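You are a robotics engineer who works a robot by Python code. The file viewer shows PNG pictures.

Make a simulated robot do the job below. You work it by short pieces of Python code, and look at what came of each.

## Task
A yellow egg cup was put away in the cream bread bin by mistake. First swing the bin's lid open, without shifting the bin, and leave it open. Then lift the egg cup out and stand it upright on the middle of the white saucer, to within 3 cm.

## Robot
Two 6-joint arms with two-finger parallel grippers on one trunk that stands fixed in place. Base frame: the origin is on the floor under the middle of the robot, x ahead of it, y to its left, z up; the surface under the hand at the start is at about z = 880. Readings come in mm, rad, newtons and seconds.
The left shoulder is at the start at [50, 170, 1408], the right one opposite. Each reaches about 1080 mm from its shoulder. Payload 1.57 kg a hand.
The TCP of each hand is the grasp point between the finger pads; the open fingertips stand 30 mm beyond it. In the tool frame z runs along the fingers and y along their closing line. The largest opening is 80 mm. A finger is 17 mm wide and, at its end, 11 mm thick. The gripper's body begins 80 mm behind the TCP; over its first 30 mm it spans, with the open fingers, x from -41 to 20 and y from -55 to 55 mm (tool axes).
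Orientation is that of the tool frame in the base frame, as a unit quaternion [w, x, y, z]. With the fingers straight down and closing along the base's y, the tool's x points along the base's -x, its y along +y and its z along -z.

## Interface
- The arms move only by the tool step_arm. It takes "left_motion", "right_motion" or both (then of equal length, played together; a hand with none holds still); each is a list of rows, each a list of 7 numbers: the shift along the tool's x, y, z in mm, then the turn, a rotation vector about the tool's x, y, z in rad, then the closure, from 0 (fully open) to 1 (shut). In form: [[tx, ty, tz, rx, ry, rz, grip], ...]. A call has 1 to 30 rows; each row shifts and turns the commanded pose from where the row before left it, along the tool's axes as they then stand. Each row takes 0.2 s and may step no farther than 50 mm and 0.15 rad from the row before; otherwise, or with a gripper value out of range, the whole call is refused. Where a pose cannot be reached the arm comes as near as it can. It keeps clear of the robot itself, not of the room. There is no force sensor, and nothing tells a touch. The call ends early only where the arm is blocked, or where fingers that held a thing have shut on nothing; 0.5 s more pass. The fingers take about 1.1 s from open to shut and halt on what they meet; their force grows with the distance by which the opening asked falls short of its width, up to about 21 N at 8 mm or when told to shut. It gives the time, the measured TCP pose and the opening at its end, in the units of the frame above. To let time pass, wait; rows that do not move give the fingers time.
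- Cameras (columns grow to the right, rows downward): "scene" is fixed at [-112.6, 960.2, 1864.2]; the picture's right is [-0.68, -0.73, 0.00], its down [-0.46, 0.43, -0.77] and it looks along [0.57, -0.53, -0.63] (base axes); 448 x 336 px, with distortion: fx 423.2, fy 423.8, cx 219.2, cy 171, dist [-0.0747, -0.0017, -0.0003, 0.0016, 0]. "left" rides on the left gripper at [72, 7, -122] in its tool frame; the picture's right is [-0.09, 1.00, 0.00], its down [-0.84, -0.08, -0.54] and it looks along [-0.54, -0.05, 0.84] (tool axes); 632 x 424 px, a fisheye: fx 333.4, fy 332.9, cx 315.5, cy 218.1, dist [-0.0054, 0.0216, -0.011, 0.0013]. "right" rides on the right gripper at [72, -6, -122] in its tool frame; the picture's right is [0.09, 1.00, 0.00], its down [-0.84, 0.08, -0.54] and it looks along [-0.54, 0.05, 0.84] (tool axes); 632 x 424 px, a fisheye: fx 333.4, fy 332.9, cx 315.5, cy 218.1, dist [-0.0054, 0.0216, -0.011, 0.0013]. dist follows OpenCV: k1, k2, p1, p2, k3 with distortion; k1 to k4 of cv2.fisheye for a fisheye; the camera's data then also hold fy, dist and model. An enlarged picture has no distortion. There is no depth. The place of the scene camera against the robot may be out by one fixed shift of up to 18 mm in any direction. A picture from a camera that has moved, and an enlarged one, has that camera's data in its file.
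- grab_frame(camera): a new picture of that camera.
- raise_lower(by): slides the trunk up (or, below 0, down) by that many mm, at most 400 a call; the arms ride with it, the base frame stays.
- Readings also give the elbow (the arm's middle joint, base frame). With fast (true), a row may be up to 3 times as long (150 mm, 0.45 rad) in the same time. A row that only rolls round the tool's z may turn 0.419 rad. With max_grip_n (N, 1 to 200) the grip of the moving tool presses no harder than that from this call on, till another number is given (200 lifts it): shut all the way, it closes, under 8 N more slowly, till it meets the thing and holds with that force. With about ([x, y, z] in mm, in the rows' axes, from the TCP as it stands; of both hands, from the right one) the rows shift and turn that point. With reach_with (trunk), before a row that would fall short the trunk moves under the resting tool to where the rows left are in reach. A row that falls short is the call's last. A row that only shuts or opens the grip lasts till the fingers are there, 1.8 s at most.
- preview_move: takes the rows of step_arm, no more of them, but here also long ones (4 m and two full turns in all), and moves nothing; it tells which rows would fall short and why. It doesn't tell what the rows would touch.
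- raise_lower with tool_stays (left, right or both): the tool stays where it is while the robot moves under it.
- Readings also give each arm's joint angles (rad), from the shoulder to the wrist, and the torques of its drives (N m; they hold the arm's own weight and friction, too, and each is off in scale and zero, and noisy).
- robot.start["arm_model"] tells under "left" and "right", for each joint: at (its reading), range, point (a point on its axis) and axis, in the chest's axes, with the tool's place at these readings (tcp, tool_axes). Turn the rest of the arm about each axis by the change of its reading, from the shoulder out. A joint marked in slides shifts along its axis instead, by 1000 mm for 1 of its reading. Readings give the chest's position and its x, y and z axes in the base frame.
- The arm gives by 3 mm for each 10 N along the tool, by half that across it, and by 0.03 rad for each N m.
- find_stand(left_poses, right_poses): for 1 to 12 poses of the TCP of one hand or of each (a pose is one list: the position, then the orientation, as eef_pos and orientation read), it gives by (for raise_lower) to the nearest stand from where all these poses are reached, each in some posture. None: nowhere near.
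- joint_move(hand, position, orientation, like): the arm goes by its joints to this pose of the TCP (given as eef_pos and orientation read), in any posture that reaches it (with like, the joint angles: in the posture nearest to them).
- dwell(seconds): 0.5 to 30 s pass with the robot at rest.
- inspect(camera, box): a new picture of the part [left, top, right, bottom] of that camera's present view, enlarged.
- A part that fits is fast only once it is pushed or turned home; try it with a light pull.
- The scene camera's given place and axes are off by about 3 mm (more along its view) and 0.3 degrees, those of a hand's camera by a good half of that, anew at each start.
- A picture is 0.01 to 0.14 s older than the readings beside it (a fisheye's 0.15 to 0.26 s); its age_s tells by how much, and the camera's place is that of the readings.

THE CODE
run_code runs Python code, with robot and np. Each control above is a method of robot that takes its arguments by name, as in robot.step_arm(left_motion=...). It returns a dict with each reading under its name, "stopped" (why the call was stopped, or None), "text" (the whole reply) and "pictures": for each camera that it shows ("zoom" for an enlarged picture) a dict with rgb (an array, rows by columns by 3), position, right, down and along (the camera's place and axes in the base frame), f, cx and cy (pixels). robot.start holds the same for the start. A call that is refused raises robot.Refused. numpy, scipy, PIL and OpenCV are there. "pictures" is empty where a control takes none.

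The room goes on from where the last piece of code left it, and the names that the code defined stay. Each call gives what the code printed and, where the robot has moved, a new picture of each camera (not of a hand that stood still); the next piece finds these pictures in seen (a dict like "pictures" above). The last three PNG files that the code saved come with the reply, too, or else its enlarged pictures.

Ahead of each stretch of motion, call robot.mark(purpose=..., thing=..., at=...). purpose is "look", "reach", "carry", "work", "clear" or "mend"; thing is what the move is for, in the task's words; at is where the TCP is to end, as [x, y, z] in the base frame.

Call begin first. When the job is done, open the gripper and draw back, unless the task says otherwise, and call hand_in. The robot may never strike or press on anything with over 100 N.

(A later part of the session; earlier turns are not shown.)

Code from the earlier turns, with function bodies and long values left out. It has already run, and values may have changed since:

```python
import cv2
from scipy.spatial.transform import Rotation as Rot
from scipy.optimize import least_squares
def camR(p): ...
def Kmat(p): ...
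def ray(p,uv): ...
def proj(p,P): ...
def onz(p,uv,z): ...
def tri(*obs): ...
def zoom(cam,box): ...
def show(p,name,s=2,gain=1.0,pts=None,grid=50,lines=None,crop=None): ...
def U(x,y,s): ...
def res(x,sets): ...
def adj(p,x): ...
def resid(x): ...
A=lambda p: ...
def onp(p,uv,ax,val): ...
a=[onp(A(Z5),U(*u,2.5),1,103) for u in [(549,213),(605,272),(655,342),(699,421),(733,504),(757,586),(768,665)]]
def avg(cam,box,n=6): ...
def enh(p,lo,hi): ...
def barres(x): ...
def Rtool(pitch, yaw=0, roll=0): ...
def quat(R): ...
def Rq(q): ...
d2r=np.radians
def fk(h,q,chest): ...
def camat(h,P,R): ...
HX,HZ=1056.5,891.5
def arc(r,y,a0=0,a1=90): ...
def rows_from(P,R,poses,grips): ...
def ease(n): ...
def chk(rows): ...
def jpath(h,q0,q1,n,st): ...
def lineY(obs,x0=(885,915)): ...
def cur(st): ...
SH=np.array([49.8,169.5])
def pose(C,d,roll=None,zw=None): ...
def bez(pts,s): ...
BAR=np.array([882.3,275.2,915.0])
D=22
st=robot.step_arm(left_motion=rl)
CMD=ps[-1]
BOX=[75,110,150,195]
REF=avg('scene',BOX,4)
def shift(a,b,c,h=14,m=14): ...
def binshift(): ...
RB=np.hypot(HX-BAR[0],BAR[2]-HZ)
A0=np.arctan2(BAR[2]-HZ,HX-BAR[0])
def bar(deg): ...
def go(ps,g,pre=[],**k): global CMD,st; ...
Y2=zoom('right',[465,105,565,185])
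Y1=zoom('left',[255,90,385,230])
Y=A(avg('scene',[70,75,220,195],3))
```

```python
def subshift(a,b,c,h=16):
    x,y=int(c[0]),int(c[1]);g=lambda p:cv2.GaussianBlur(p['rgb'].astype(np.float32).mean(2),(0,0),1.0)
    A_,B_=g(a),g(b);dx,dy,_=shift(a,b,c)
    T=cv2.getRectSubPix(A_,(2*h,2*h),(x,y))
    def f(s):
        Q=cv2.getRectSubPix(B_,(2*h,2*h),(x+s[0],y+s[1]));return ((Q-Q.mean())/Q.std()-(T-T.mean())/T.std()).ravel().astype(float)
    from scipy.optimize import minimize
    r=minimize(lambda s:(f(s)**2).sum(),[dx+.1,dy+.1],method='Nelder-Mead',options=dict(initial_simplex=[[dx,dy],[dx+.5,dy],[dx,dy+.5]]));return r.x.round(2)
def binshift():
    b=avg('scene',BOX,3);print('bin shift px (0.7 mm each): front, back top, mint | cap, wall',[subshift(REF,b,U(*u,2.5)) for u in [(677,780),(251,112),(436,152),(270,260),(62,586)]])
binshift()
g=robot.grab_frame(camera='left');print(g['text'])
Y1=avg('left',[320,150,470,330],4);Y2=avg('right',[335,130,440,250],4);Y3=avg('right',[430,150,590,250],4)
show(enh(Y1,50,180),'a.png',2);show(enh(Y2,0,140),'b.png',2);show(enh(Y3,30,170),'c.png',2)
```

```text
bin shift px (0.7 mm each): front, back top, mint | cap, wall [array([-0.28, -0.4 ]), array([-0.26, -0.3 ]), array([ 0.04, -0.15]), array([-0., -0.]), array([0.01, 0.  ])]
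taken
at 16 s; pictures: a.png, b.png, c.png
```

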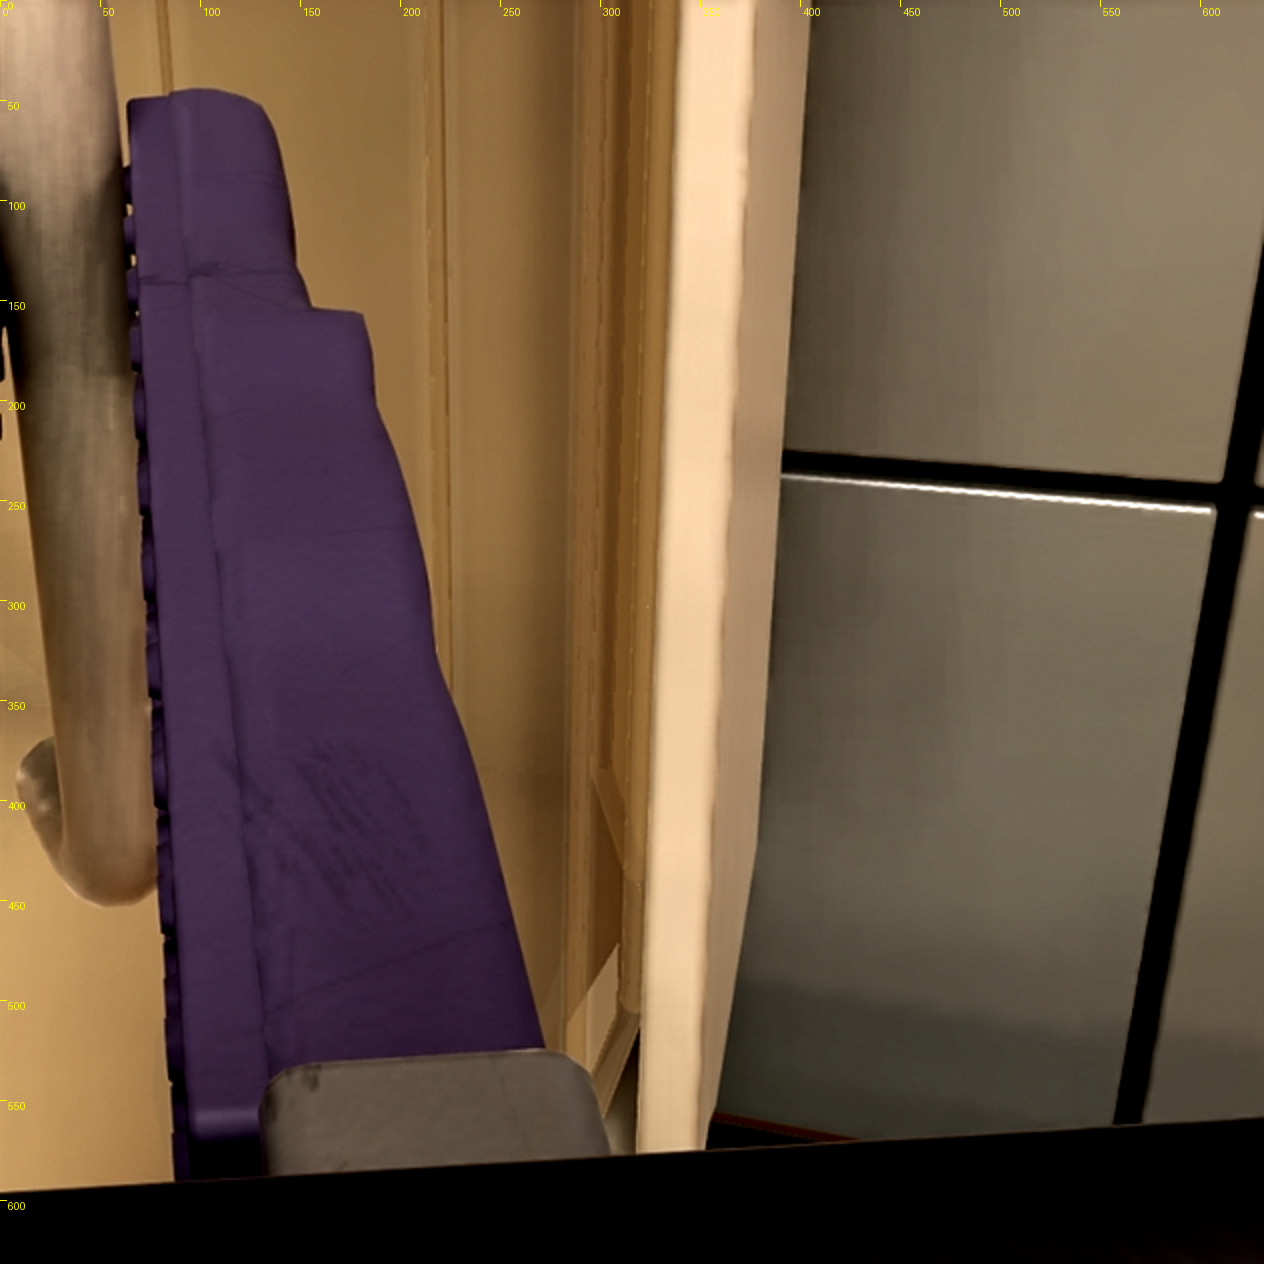

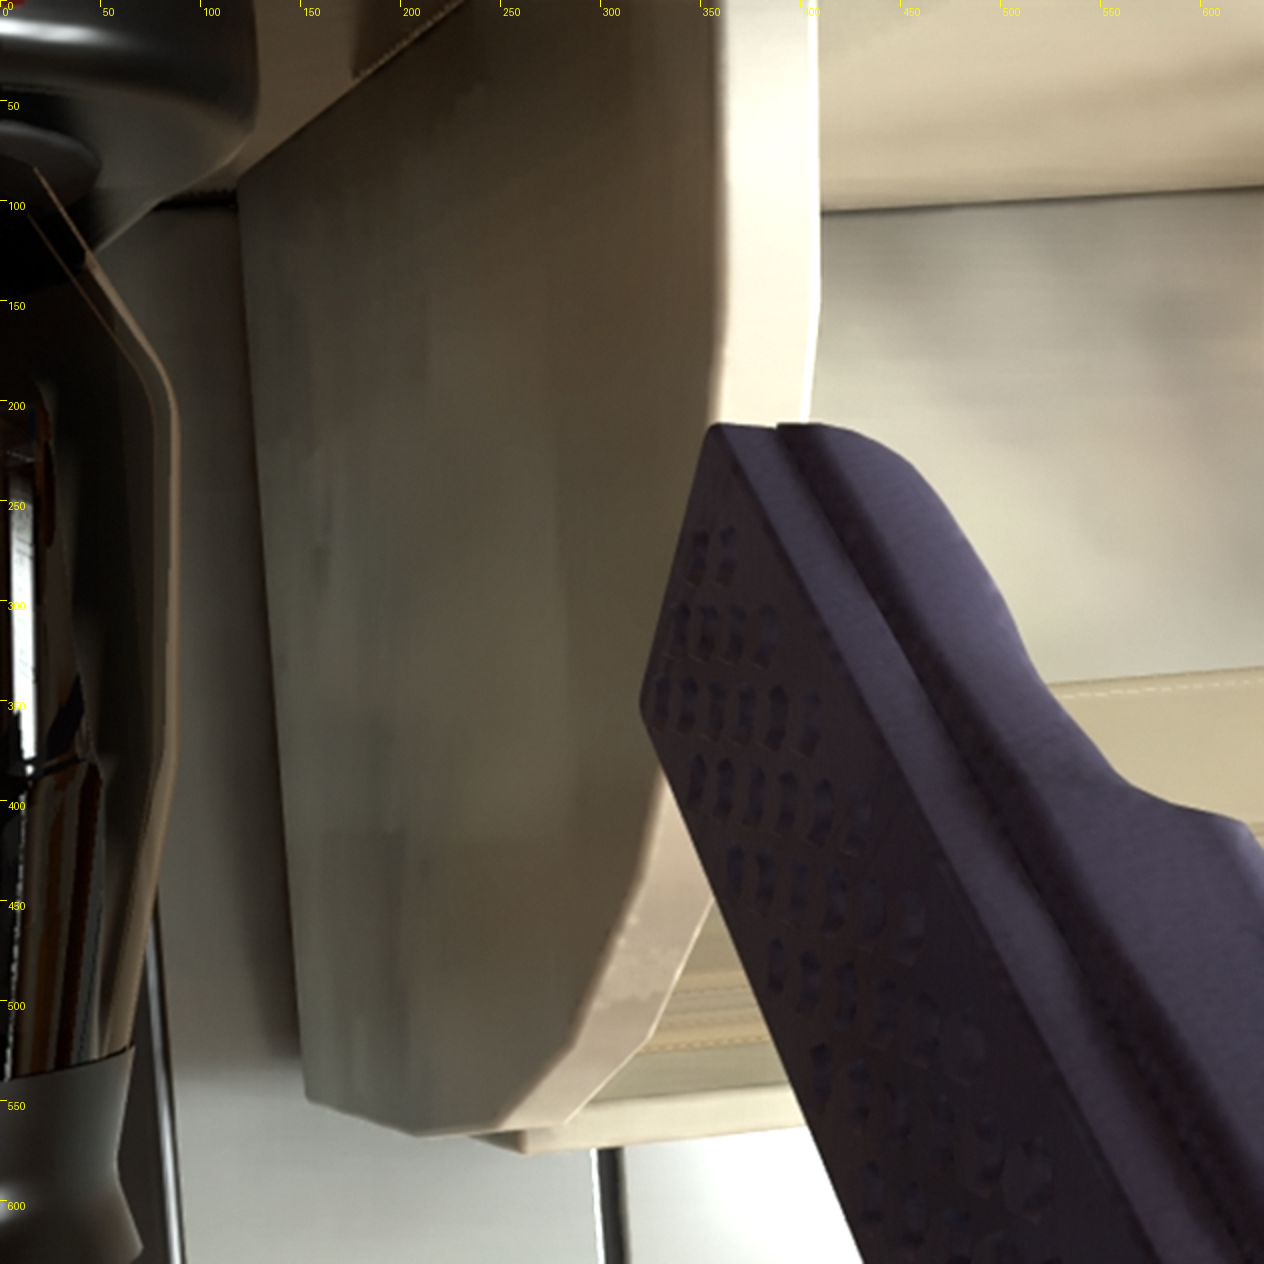

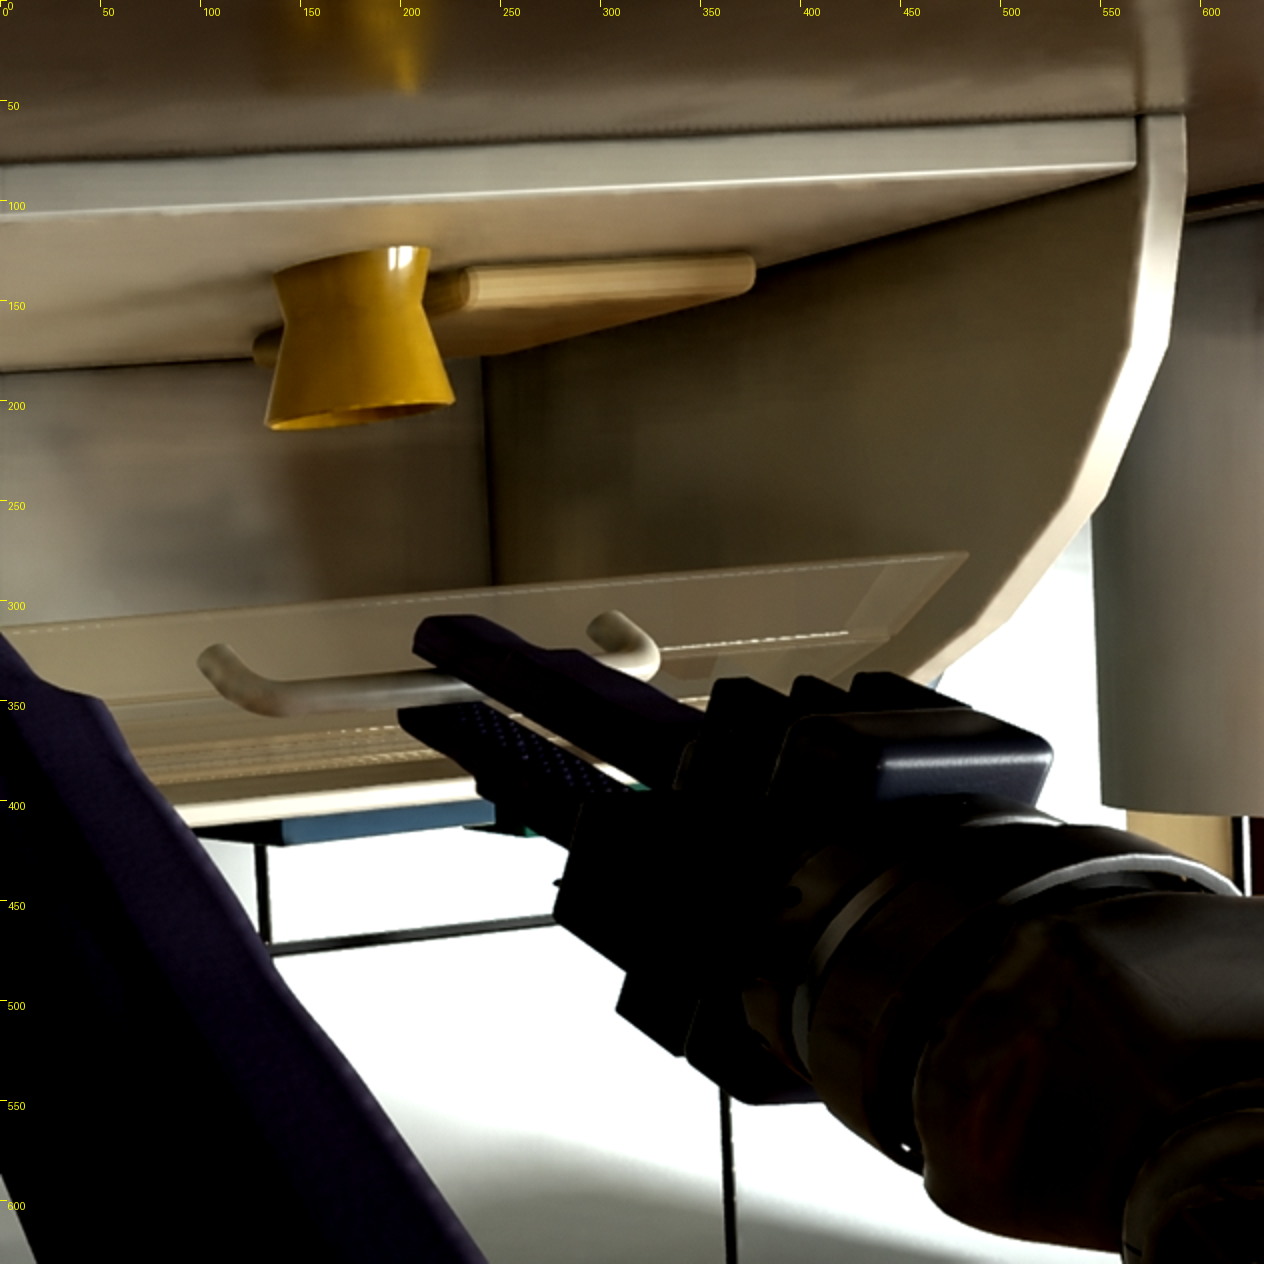

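```python
e=onp(Y3,U(968,552,2),1,446.5);print('edge',e,np.degrees(np.arctan2(e[2]-HZ,HX-e[0])))
e=onp(Y,U(1076,380,3),1,103);print('edge',e,np.degrees(np.arctan2(e[2]-HZ,HX-e[0])))
e=onp(Y3,U(215,660,2),1,215.4);print('foot',e,np.degrees(np.arctan2(e[2]-HZ,HX-e[0]))-np.degrees(np.arctan2(914.6-HZ,HX-904.5)))
print('tile cross',tri((Y1,U(1233,500,2)),(Y3,U(266,949,2))))
print('wall foot',onz(Y2,U(200,205,2),879.5),'bin back',onp(Y2,U(238,178,2),1,89.1),onp(Y2,U(306,1098,2),1,89.1))
print(g.keys())
Y3ref=Y3
```

```text
edge [937.958 446.5   988.796] 39.37818343869851
edge [941.348 103.    988.693] 40.16581415856301
foot [ 944.238  215.4   1001.253] 35.71121012679112
tile cross (array([ 969.83 ,  243.641, 1095.436]), [7.6, 7.6])
wall foot [1147.724   88.835  879.5  ] bin back [1118.322   89.1    879.845] [1119.897   89.1   1054.995]
dict_keys(['stopped', 'text', 'taken', 'pictures'])
at 16 s; pictures: none, as the robot has not moved
```

```python
go([pose(bar(a_),D) for a_ in (38.7,39.5)],1.0)
binshift()
Y3=avg('right',[430,150,590,250],4)
print('right cam: lid corner, foot, bin corner, cup',[subshift(Y3ref,Y3,U(*u,2)) for u in [(960,560),(215,660),(1140,140),(440,390)]])
show(enh(Y3,30,170),'c.png',2)
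```

```text
2 max 2.3115092804443136 0.007412759380975092
stopped None t 16.7 P [ 911.5  272.7 1027.3] err [-4.9   -0.042 -0.371] [0.005 0.    0.004] w 9.6 
q [0.119, 0.0, 0.138, 0.124, 0.003, -0.34, -1.616] tq [-0.71, -0.06, 9.88, 9.88, 0.13, 2.48, 0.02]
bin shift px (0.7 mm each): front, back top, mint | cap, wall [array([2.68, 1.19]), array([2.08, 0.78]), array([3.  , 1.21]), array([ 0.03, -0.01]), array([ 0.02, -0.02])]
right cam: lid corner, foot, bin corner, cup [array([-4.1 ,  7.39]), array([-3.34,  7.45]), array([ 3.85, -2.07]), array([ 1.91, -1.43])]
at 17 s; pictures: scene, left, c.png
```

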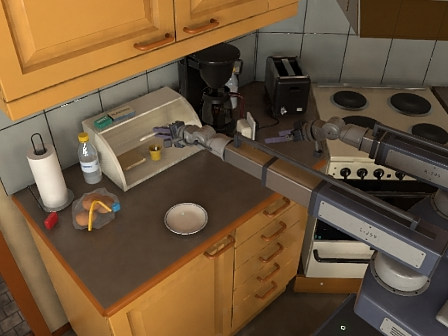

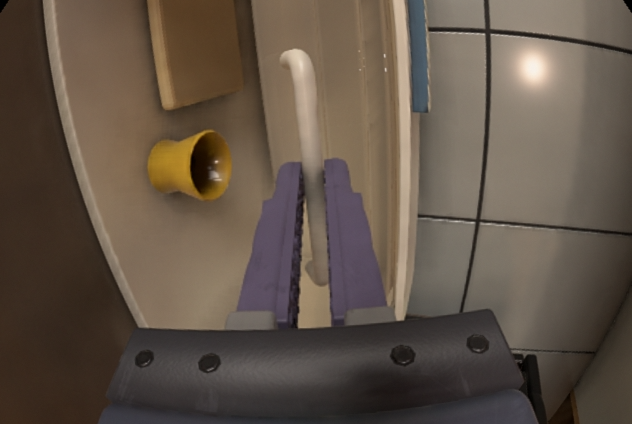

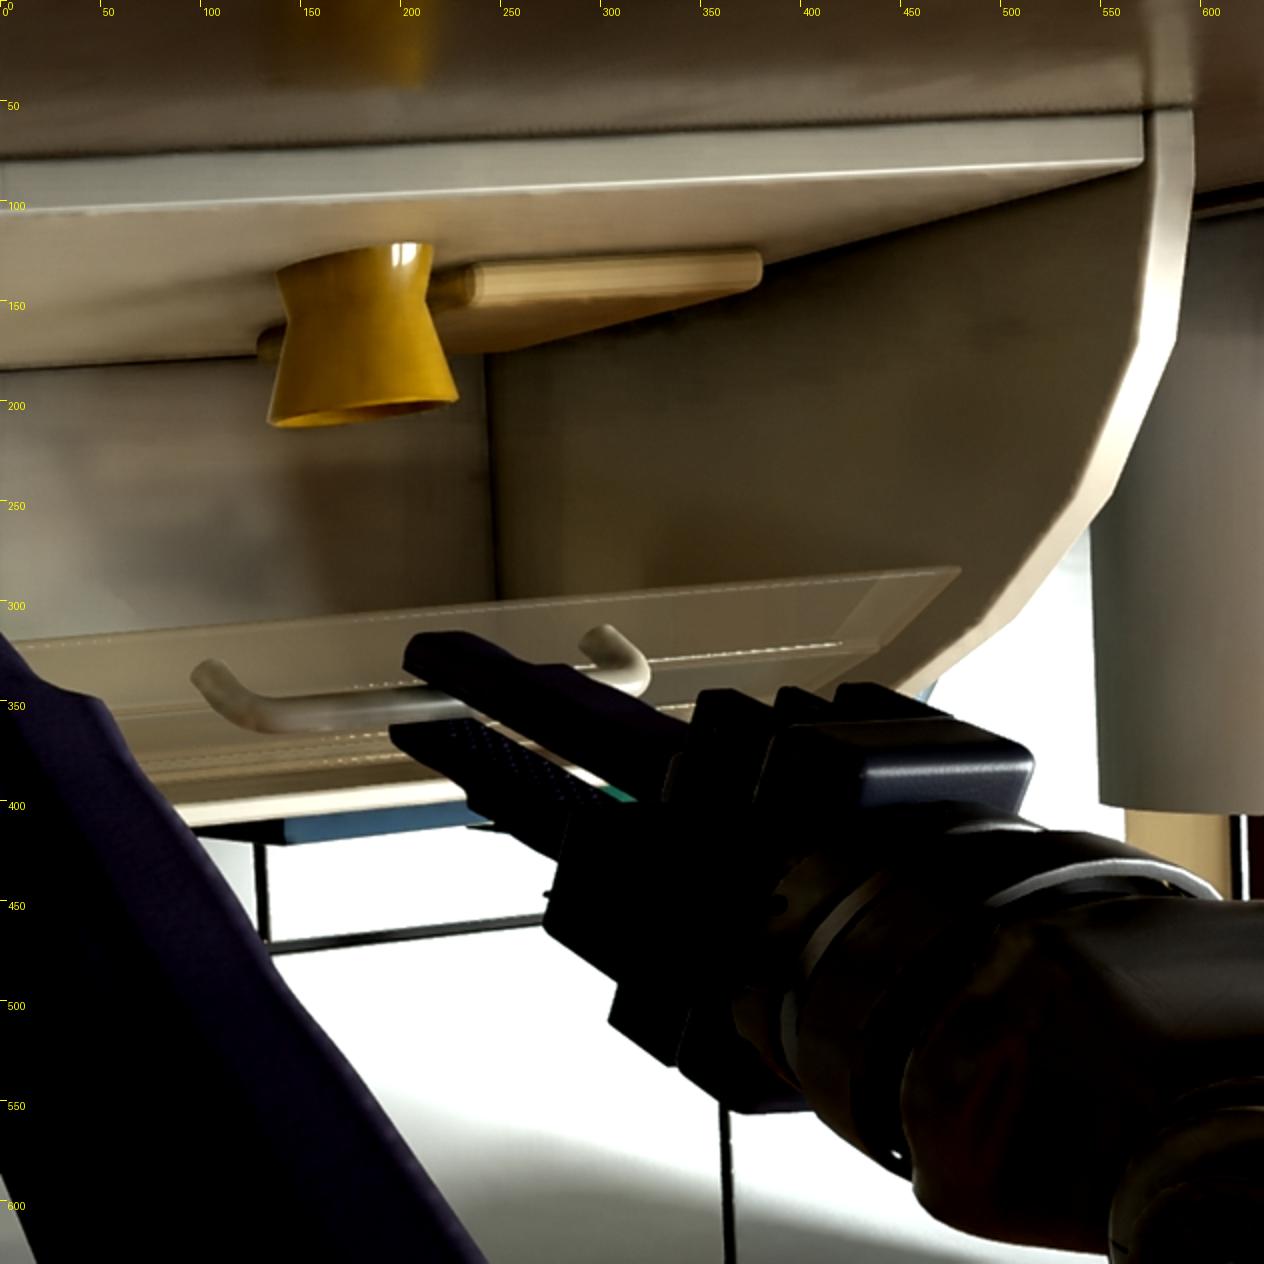

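```python
P,R=cur(st);Cb=P+D*R[:,2];print('bar now',Cb)
p1=pose(Cb+[0.3,0,0.3],D)
robot.mark(purpose='clear',thing="bread bin's lid",at=[float(v) for v in pose(Cb-25*p1[1][:,2],D)[0]])
Y3b=Y3
go([p1,p1],[1.0,0.78])
binshift()
Y3=avg('right',[430,150,590,250],4)
print('right cam: lid corner, foot, bin corner, cup',[subshift(Y3b,Y3,U(*u,2)) for u in [(952,574),(208,674),(1148,136),(444,388)]])
Y1=avg('left',[125,105,255,225],3);Y=A(avg('scene',[125,125,200,181],3))
show(Y1,'a.png',2,1.3);show(Y,'b.png',3,1.3);show(enh(Y3,30,170),'c.png',2)
```

```text
bar now [ 932.096  275.163 1019.969]
2 max 4.63117904936749 0.0009233793443044776
stopped None t 17.6 P [ 912.8  271.3 1027.4] err [ 1.029 -1.394 -0.117] [ 0.001 -0.004 -0.006] w 17.8 
q [0.119, 0.0, 0.138, 0.124, 0.01, -0.333, -1.616] tq [0.26, -0.06, -0.21, -0.24, 0.05, 0.9, 0.0]
bin shift px (0.7 mm each): front, back top, mint | cap, wall [array([2.58, 1.28]), array([2.16, 0.8 ]), array([3.04, 1.25]), array([0.  , 0.01]), array([ 0.01, -0.  ])]
right cam: lid corner, foot, bin corner, cup [array([2.17, 2.27]), array([1.57, 2.24]), array([ 4.71, -0.77]), array([2.97, 0.07])]
at 18 s; pictures: scene, left, a.png, b.png, c.png
```

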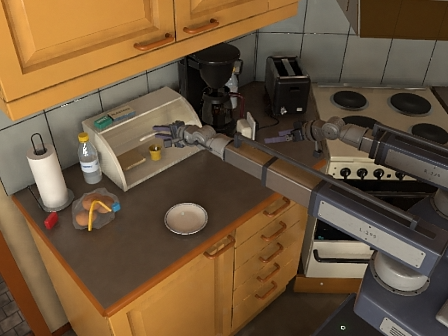

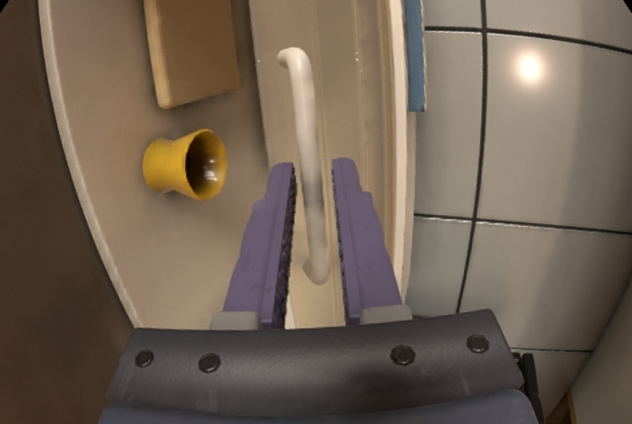

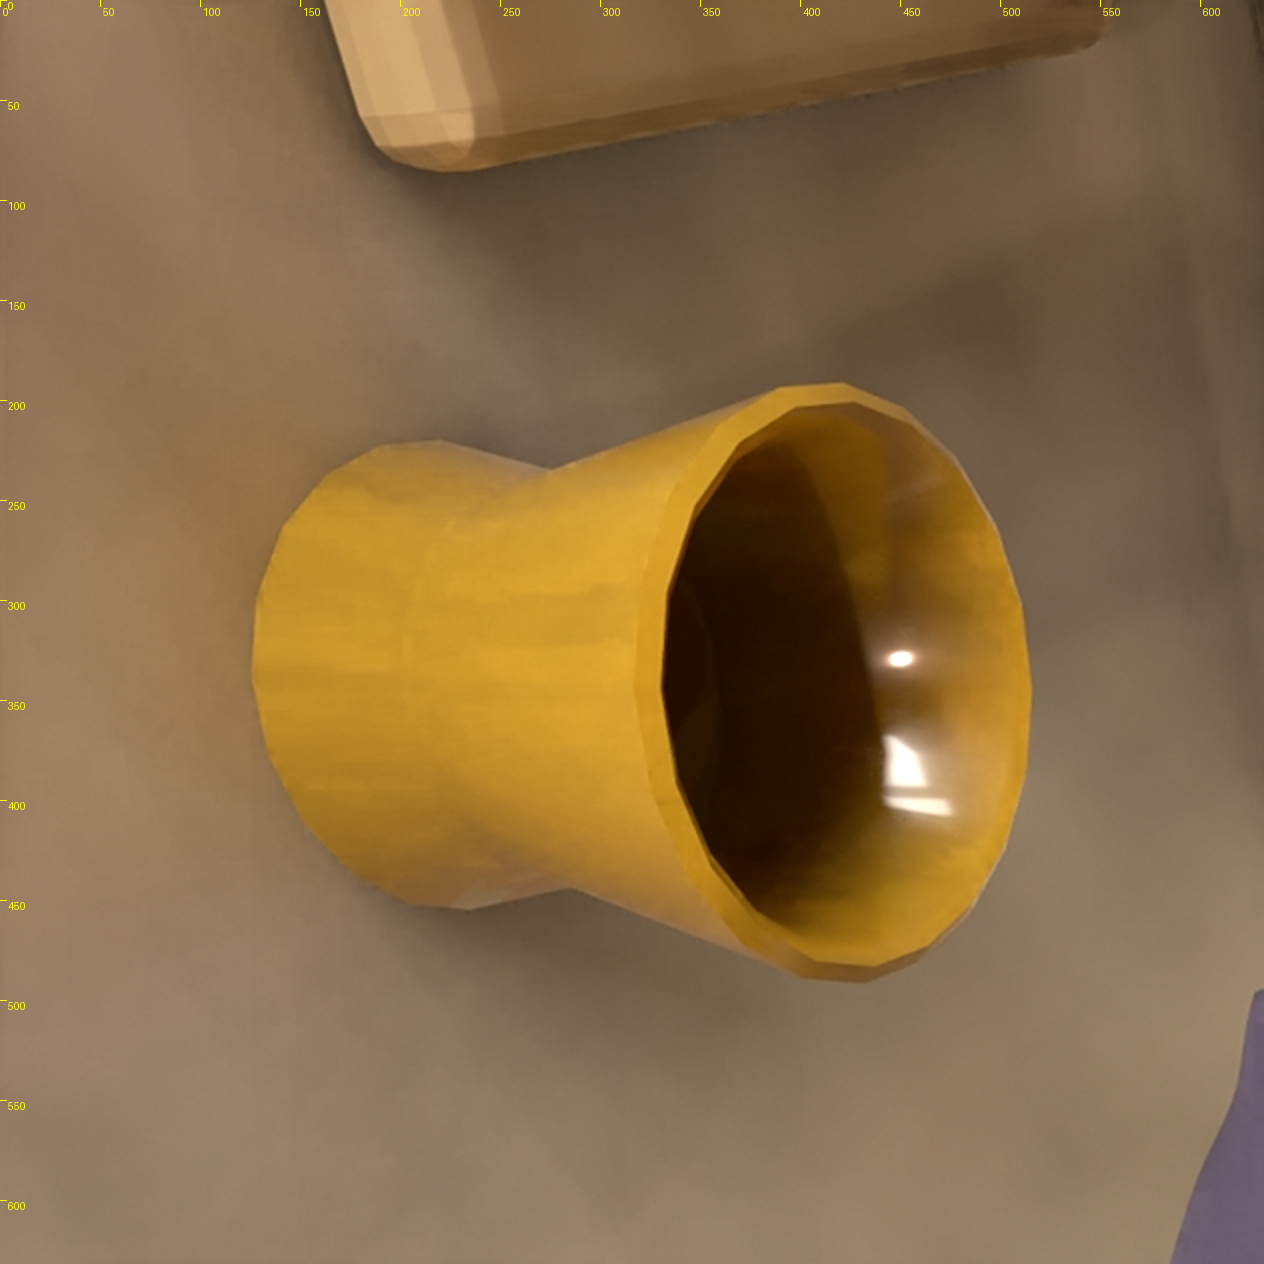

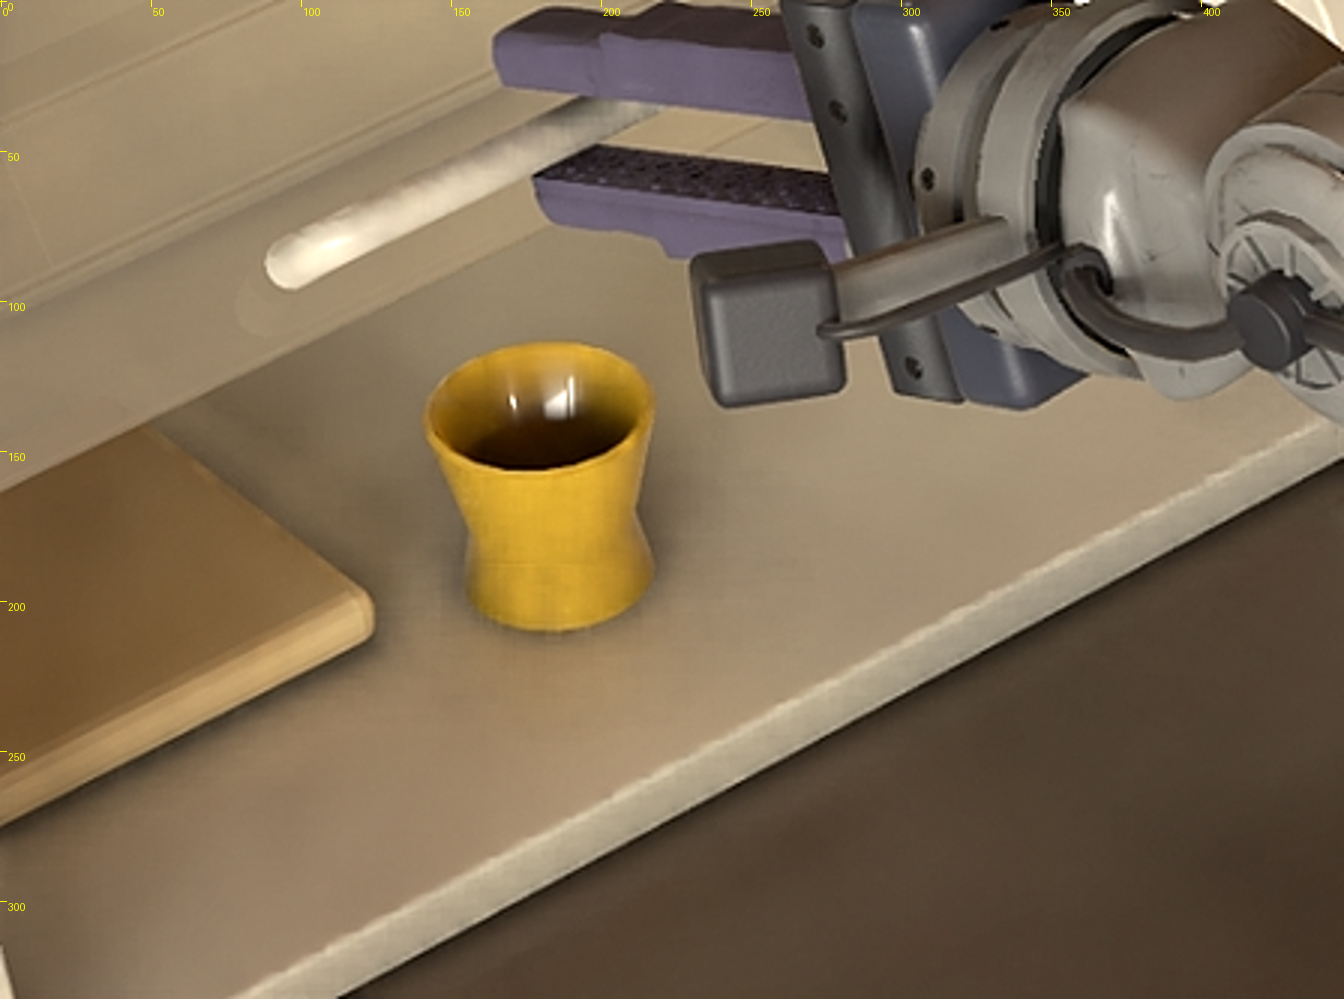

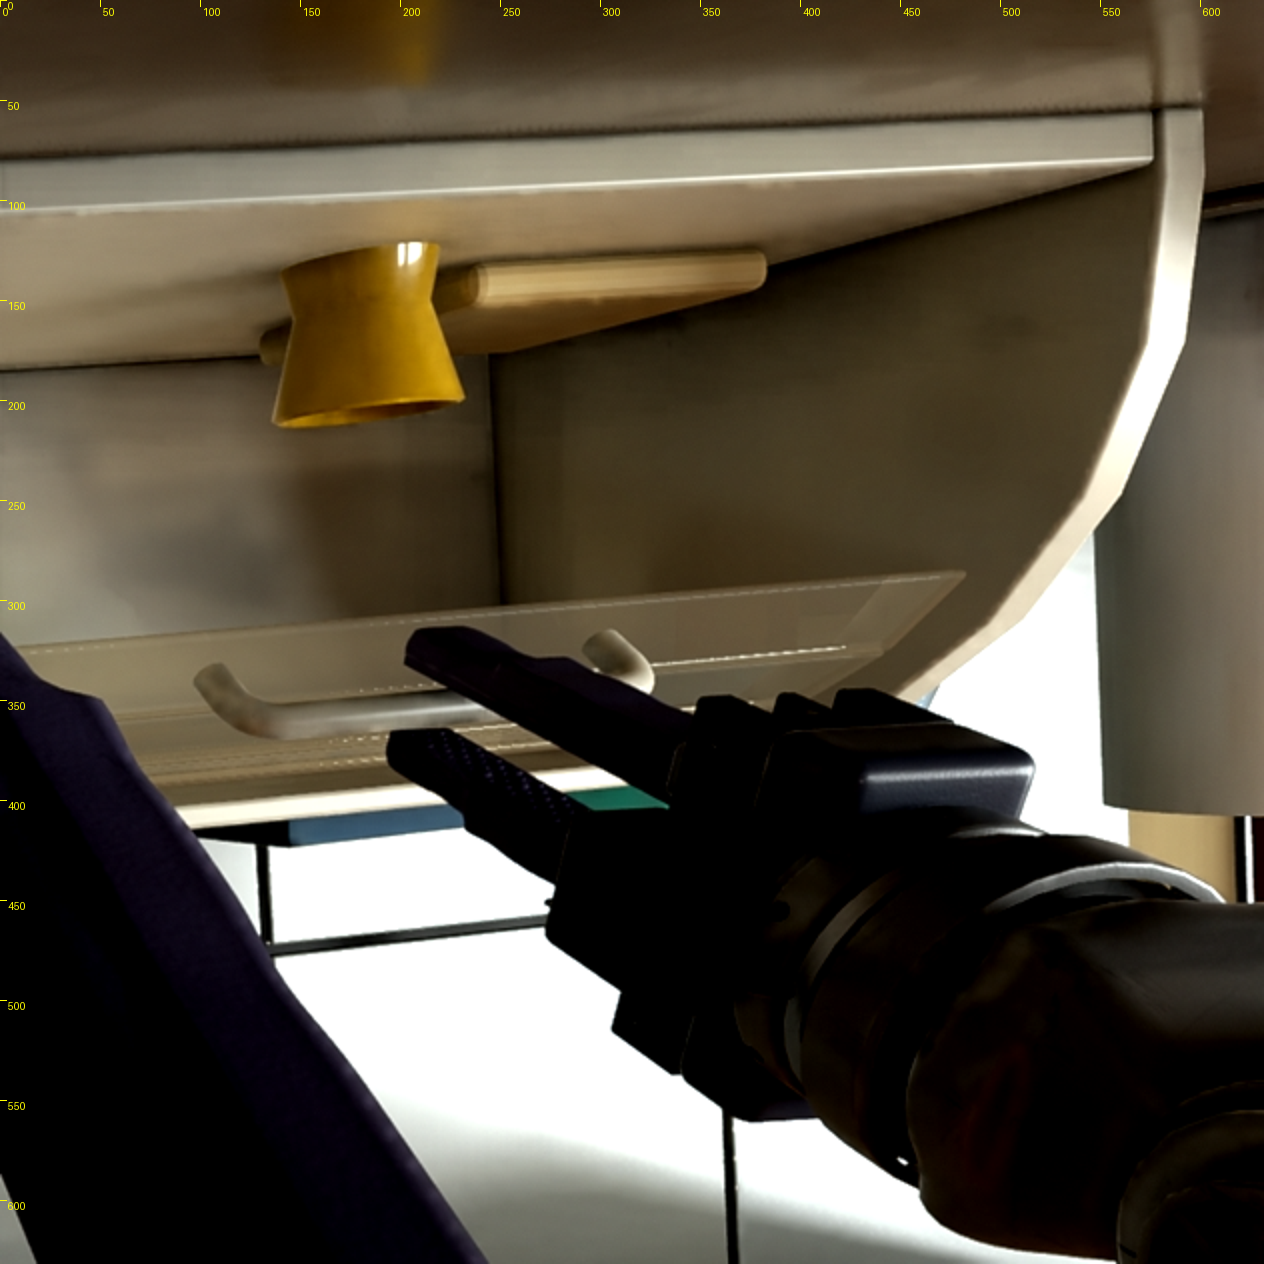

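```python
rimL=[U(*u,2) for u in [(843,382),(952,458),(1020,600),(1031,692),(1005,848),(921,957),(865,982),(742,942),(652,788),(635,690),(668,497),(779,387)]]
rimS=[U(*u,3) for u in [(424,415),(455,370),(548,342),(620,357),(655,403),(625,450),(535,476),(460,460)]]
r=least_squares(res,[961,274,935,23],args=([(Y,rimS),(Y1,rimL)],));print('rim',r.x,np.abs(r.fun).max())
r=least_squares(lambda x:res(np.r_[x[:2],935.8,x[2]],[(Y,rimS),(Y1,rimL)]),[961,274,23]);print('rim',r.x,np.abs(r.fun).max())
print(tri((Y1,proj(Y1,[*r.x[:2],935.8])[0]),(Y,U(540,409,3)),(Y3,U(368,412,2))))
CUP=np.array([*r.x[:2],931.0]);DG=18;HX2=HX-2.4
# obstacle points
ys=np.arange(200,352,4.)
obs={'bar':np.array([[932.3+5*np.cos(t),y,1020.3+5*np.sin(t)] for y in ys for t in np.linspace(0,6.28,12)]),
'lid':np.array([[HX2-r_*np.cos(t),y,HZ+r_*np.sin(t)] for y in np.arange(104,446,4.) for r_ in (147,152.5) for t in d2r(np.arange(40,80,1.5))]),
'cup':np.array([[CUP[0]+r_*np.cos(t),CUP[1]+r_*np.sin(t),z] for r_,z in ((23.5,936),(21,925),(17,908),(20,892)) for t in np.linspace(0,6.28,40)]),
'floor':np.array([[x_,y,891.5] for x_ in np.arange(890,1000,4.) for y in ys]),
'bread':np.array([[x_,y,904] for x_ in np.arange(966,1000,4.) for y in np.arange(314,360,4.)])}
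def clear(P,R,w):
    bx=[([-9,w/2,10],[9,w/2+11,30]),([-9,-w/2-11,10],[9,-w/2,30]),([-10,w/2,-80],[10,w/2+17,10]),([-10,-w/2-17,-80],[10,-w/2,10]),([-41,-56,-160],[41,56,-80]),([40,-15,-150],[97,29,-98])]
    out={}
    for k,X in obs.items():
        L=(X-P)@R;out[k]=round(min(np.linalg.norm(np.maximum(0,np.maximum(np.array(lo)-L,L-np.array(hi))),axis=1).min() for lo,hi in bx),1)
    return {k:float(v) for k,v in out.items()}
from scipy.interpolate import CubicSpline,PchipInterpolator
C0=CMD[0]+DG*CMD[1][:,2];z0=CMD[1][:,2]
roll0=Rot.from_matrix(pose(C0,DG,0)[1].T@CMD[1]).as_rotvec()[2];print(roll0,C0)
def yl(x): return SH[1]+(x-SH[0])*(CUP[1]-SH[1])/(CUP[0]-SH[0])
ts=[0,3,6,10,14,20]
W=np.array([C0,C0-24*z0,[866,yl(866),1020],[868,yl(868),965],[903,yl(903),935],CUP])
sp=CubicSpline(ts,W,bc_type='clamped');rf=PchipInterpolator([0,3,14,20],[roll0,roll0,0,0]);gf=PchipInterpolator([0,4,11,20],[.78,.78,.12,.12])
ps=[pose(sp(t),DG,float(rf(t))) for t in range(1,21)];gs=[float(gf(t)) for t in range(1,21)]
for t,(p_,g_) in enumerate(zip(ps,gs)): print(t+1,sp(t+1),round(g_,2),clear(*p_,80*(1-g_)))
rl=rows_from(*CMD,ps,gs);chk(rl);print(np.linalg.norm(np.array(rl)[:,3:6],axis=1))
```

```text
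rim [955.926 274.701 936.636  23.536] 0.6280257502470477
rim [956.903 274.253  23.629] 0.8026334727476581
(array([957.169, 274.245, 935.505]), [0.1, 0.1, 0.2])
1.6102193370621556 [ 928.646  274.714 1021.586]
1 [ 925.814  274.52  1023.204] 0.78 {'bar': 3.2, 'lid': 11.4, 'cup': 64.3, 'floor': 108.8, 'bread': 107.5}
2 [ 917.981  273.727 1026.578] 0.78 {'bar': 2.8, 'lid': 19.4, 'cup': 68.5, 'floor': 112.2, 'bread': 113.5}
3 [ 906.147  272.02  1029.494] 0.78 {'bar': 11.8, 'lid': 30.1, 'cup': 74.0, 'floor': 115.2, 'bread': 121.4}
4 [ 891.654  269.287 1029.98 ] 0.78 {'bar': 24.7, 'lid': 42.9, 'cup': 80.2, 'floor': 116.0, 'bread': 129.7}
5 [ 877.243  266.231 1027.06 ] 0.74 {'bar': 36.7, 'lid': 55.5, 'cup': 84.5, 'floor': 111.3, 'bread': 136.1}
6 [ 866.     263.756 1020.   ] 0.65 {'bar': 45.1, 'lid': 64.4, 'cup': 85.6, 'floor': 101.9, 'bread': 139.4}
7 [ 860.287  262.553 1008.527] 0.52 {'bar': 46.2, 'lid': 67.1, 'cup': 84.6, 'floor': 88.9, 'bread': 139.6}
8 [859.562 262.45  994.196] 0.38 {'bar': 44.0, 'lid': 60.9, 'cup': 81.3, 'floor': 74.7, 'bread': 136.6}
9 [862.556 263.057 979.016] 0.25 {'bar': 44.4, 'lid': 52.0, 'cup': 76.4, 'floor': 61.3, 'bread': 122.0}
10 [868.    263.987 965.   ] 0.16 {'bar': 52.2, 'lid': 48.0, 'cup': 63.2, 'floor': 49.4, 'bread': 107.5}
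11 [874.847 264.925 953.755] 0.12 {'bar': 63.6, 'lid': 51.3, 'cup': 52.1, 'floor': 40.2, 'bread': 94.5}
12 [882.928 265.866 945.278] 0.12 {'bar': 70.7, 'lid': 57.2, 'cup': 43.9, 'floor': 34.4, 'bread': 82.5}
13 [892.295 266.878 939.162] 0.12 {'bar': 69.7, 'lid': 55.5, 'cup': 37.0, 'floor': 31.7, 'bread': 71.7}
14 [903.    268.029 935.   ] 0.12 {'bar': 61.0, 'lid': 48.9, 'cup': 29.5, 'floor': 28.7, 'bread': 60.5}
15 [914.903 269.353 932.398] 0.12 {'bar': 47.5, 'lid': 42.0, 'cup': 21.9, 'floor': 26.1, 'bread': 48.7}
16 [927.1   270.748 931.011] 0.12 {'bar': 34.5, 'lid': 34.1, 'cup': 16.4, 'floor': 24.7, 'bread': 38.0}
17 [938.495 272.074 930.509] 0.12 {'bar': 23.1, 'lid': 26.2, 'cup': 13.0, 'floor': 24.1, 'bread': 29.4}
18 [947.991 273.192 930.561] 0.12 {'bar': 14.5, 'lid': 19.5, 'cup': 11.8, 'floor': 24.2, 'bread': 22.8}
19 [954.492 273.965 930.835] 0.12 {'bar': 9.4, 'lid': 14.7, 'cup': 11.7, 'floor': 24.5, 'bread': 18.3}
20 [956.903 274.253 931.   ] 0.12 {'bar': 7.7, 'lid': 12.9, 'cup': 11.7, 'floor': 24.6, 'bread': 16.7}
20 max 14.90663575346047 0.23078284553735803
[0.007 0.015 0.013 0.037 0.103 0.156 0.197 0.222 0.231 0.223 0.199 0.16  0.108 0.044 0.015 0.008 0.003 0.    0.002 0.001]
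at 18 s; pictures: none, as the robot has not moved
```

```python
CUP[2]=930;W[-1]=CUP;sp=CubicSpline(ts,W,bc_type='clamped')
n=24;T=np.arange(1,n+1)*20/n
wv=np.array([0,0,0,.3,.75]+[1]*12+[.7,.3]+[0]*5);rolls=roll0*(1-np.cumsum(wv)/wv.sum())
gf=PchipInterpolator([0,4,12,20],[.78,.78,.12,.12])
ps=[pose(sp(t),DG,ro) for t,ro in zip(T,rolls)];gs=[float(gf(t)) for t in T]
cl=[clear(*p_,80*(1-g_)) for p_,g_ in zip(ps,gs)];mins={k:min(c[k] for c in cl[3:]) for k in obs};print(mins)
rl=rows_from(*CMD,ps,gs);chk(rl);pv=robot.preview_move(left_motion=rl)['text'];print(pv)
if min(mins.values())>7 and 'every row' in pv:
    robot.mark(purpose='reach',thing='yellow egg cup',at=[float(v) for v in ps[-1][0]])
    go(ps,gs);binshift()
    P,R=cur(st);print('rim centre in tool',R.T@(np.r_[CUP[:2],935.8]-P))
    Y3=avg('right',[430,110,590,230],2);Y=A(avg('scene',[110,110,200,181],2))
    show(Y,'b.png',2.5,1.3);show(enh(Y3,0,170),'c.png',1.5)
```

```text
{'bar': 6.7, 'lid': 13.3, 'cup': 11.7, 'floor': 23.4, 'bread': 16.1}
24 max 12.565281747308683 0.12983243833080577
every row is in reach
at 18 s; pictures: scene
```

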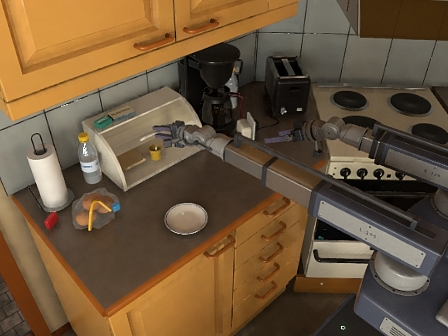

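```python
print([c['bar'] for c in cl])
Pr=np.array(st['right_eef_pos']);Rr=Rq(st['right_orientation'])
Y=A(avg('scene',[258,105,332,160],2))
rect=lambda z,x0,x1:np.array([Pr+Rr@[x_,y_,z] for x_,y_ in ((x0,-40),(x0,40),(x1,40),(x1,-40),(x0,-40))])
show(Y,'b.png',3,1.6,lines=[rect(-80,-41,20)])
```

```text
[3.4, 2.6, 6.3, 16.2, 26.9, 36.9, 44.3, 46.7, 45.6, 43.5, 43.4, 46.8, 52.3, 55.5, 59.8, 62.6, 62.1, 48.3, 36.4, 26.3, 17.8, 11.7, 8.0, 6.7]
at 18 s; pictures: b.png
```

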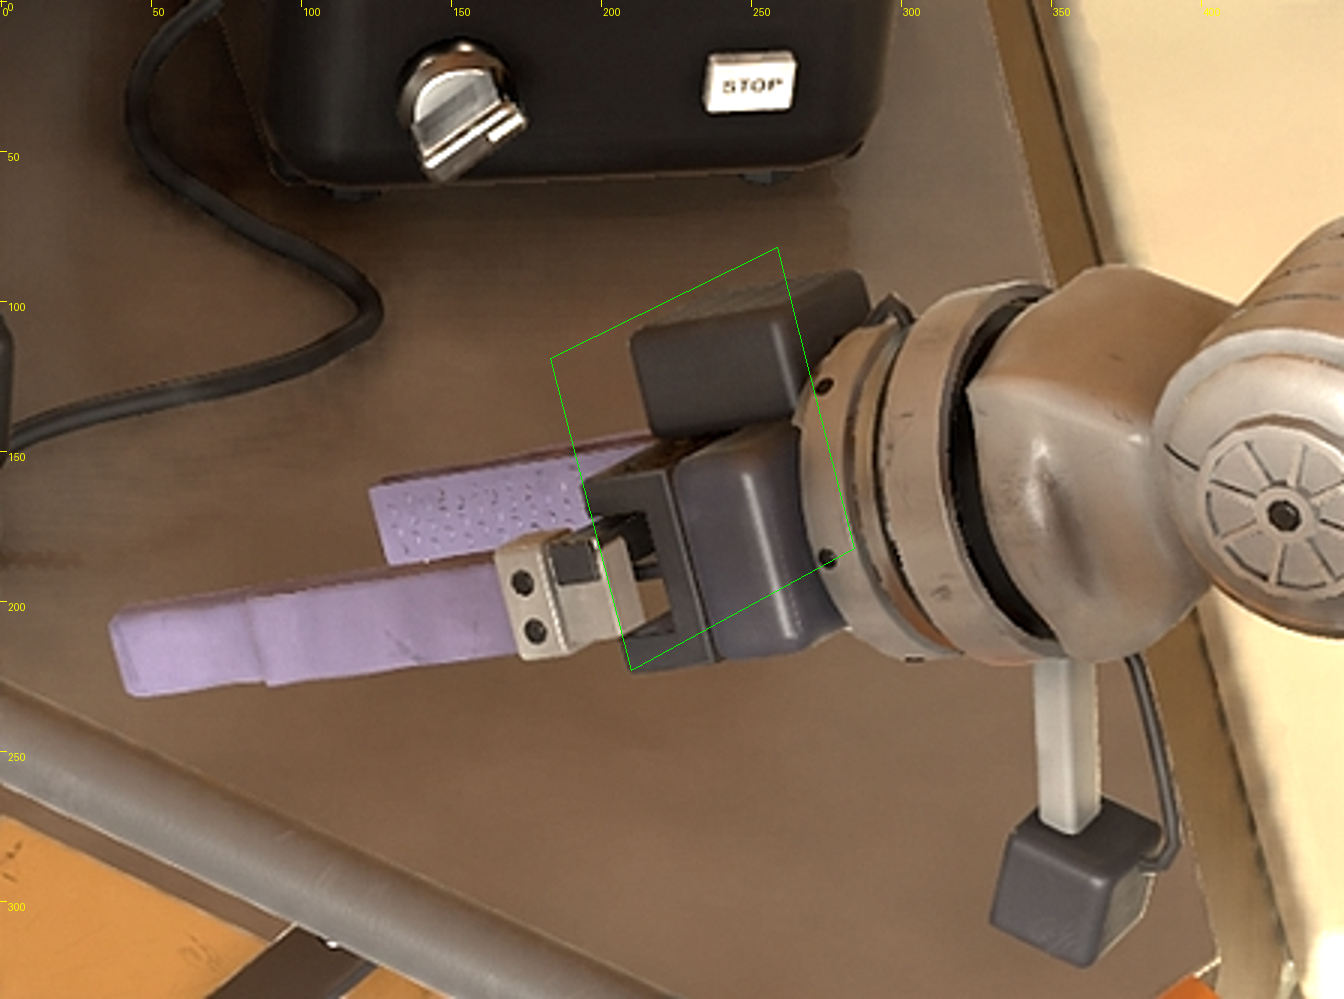

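```python
robot.mark(purpose='reach',thing='yellow egg cup',at=[float(v) for v in ps[-1][0]])
go(ps,gs);binshift()
P,R=cur(st);print('rim centre in tool',R.T@(np.r_[CUP[:2],935.8]-P))
Y3=avg('right',[430,110,590,230],2);Y=A(avg('scene',[110,110,200,181],2))
show(Y,'b.png',2.5,1.3);show(enh(Y3,0,170),'c.png',1.5)
```

```text
24 max 12.565281747308683 0.12983243833080577
stopped None t 22.9 P [944.7 272.9 942.8] err [ 0.311  0.092 -0.057] [ 0.005 -0.001  0.003] w 69.9 
q [0.115, 0.0, 0.18, 0.168, 0.005, -0.794, -0.007] tq [0.35, -0.07, -0.12, 0.09, 0.02, 0.54, -0.02]
bin shift px (0.7 mm each): front, back top, mint | cap, wall [array([2.57, 1.27]), array([2.16, 0.8 ]), array([3.03, 1.25]), array([0.  , 0.01]), array([ 0.01, -0.  ])]
rim centre in tool [-3.852  0.021 13.598]
at 23 s; pictures: scene, left, b.png, c.png
```

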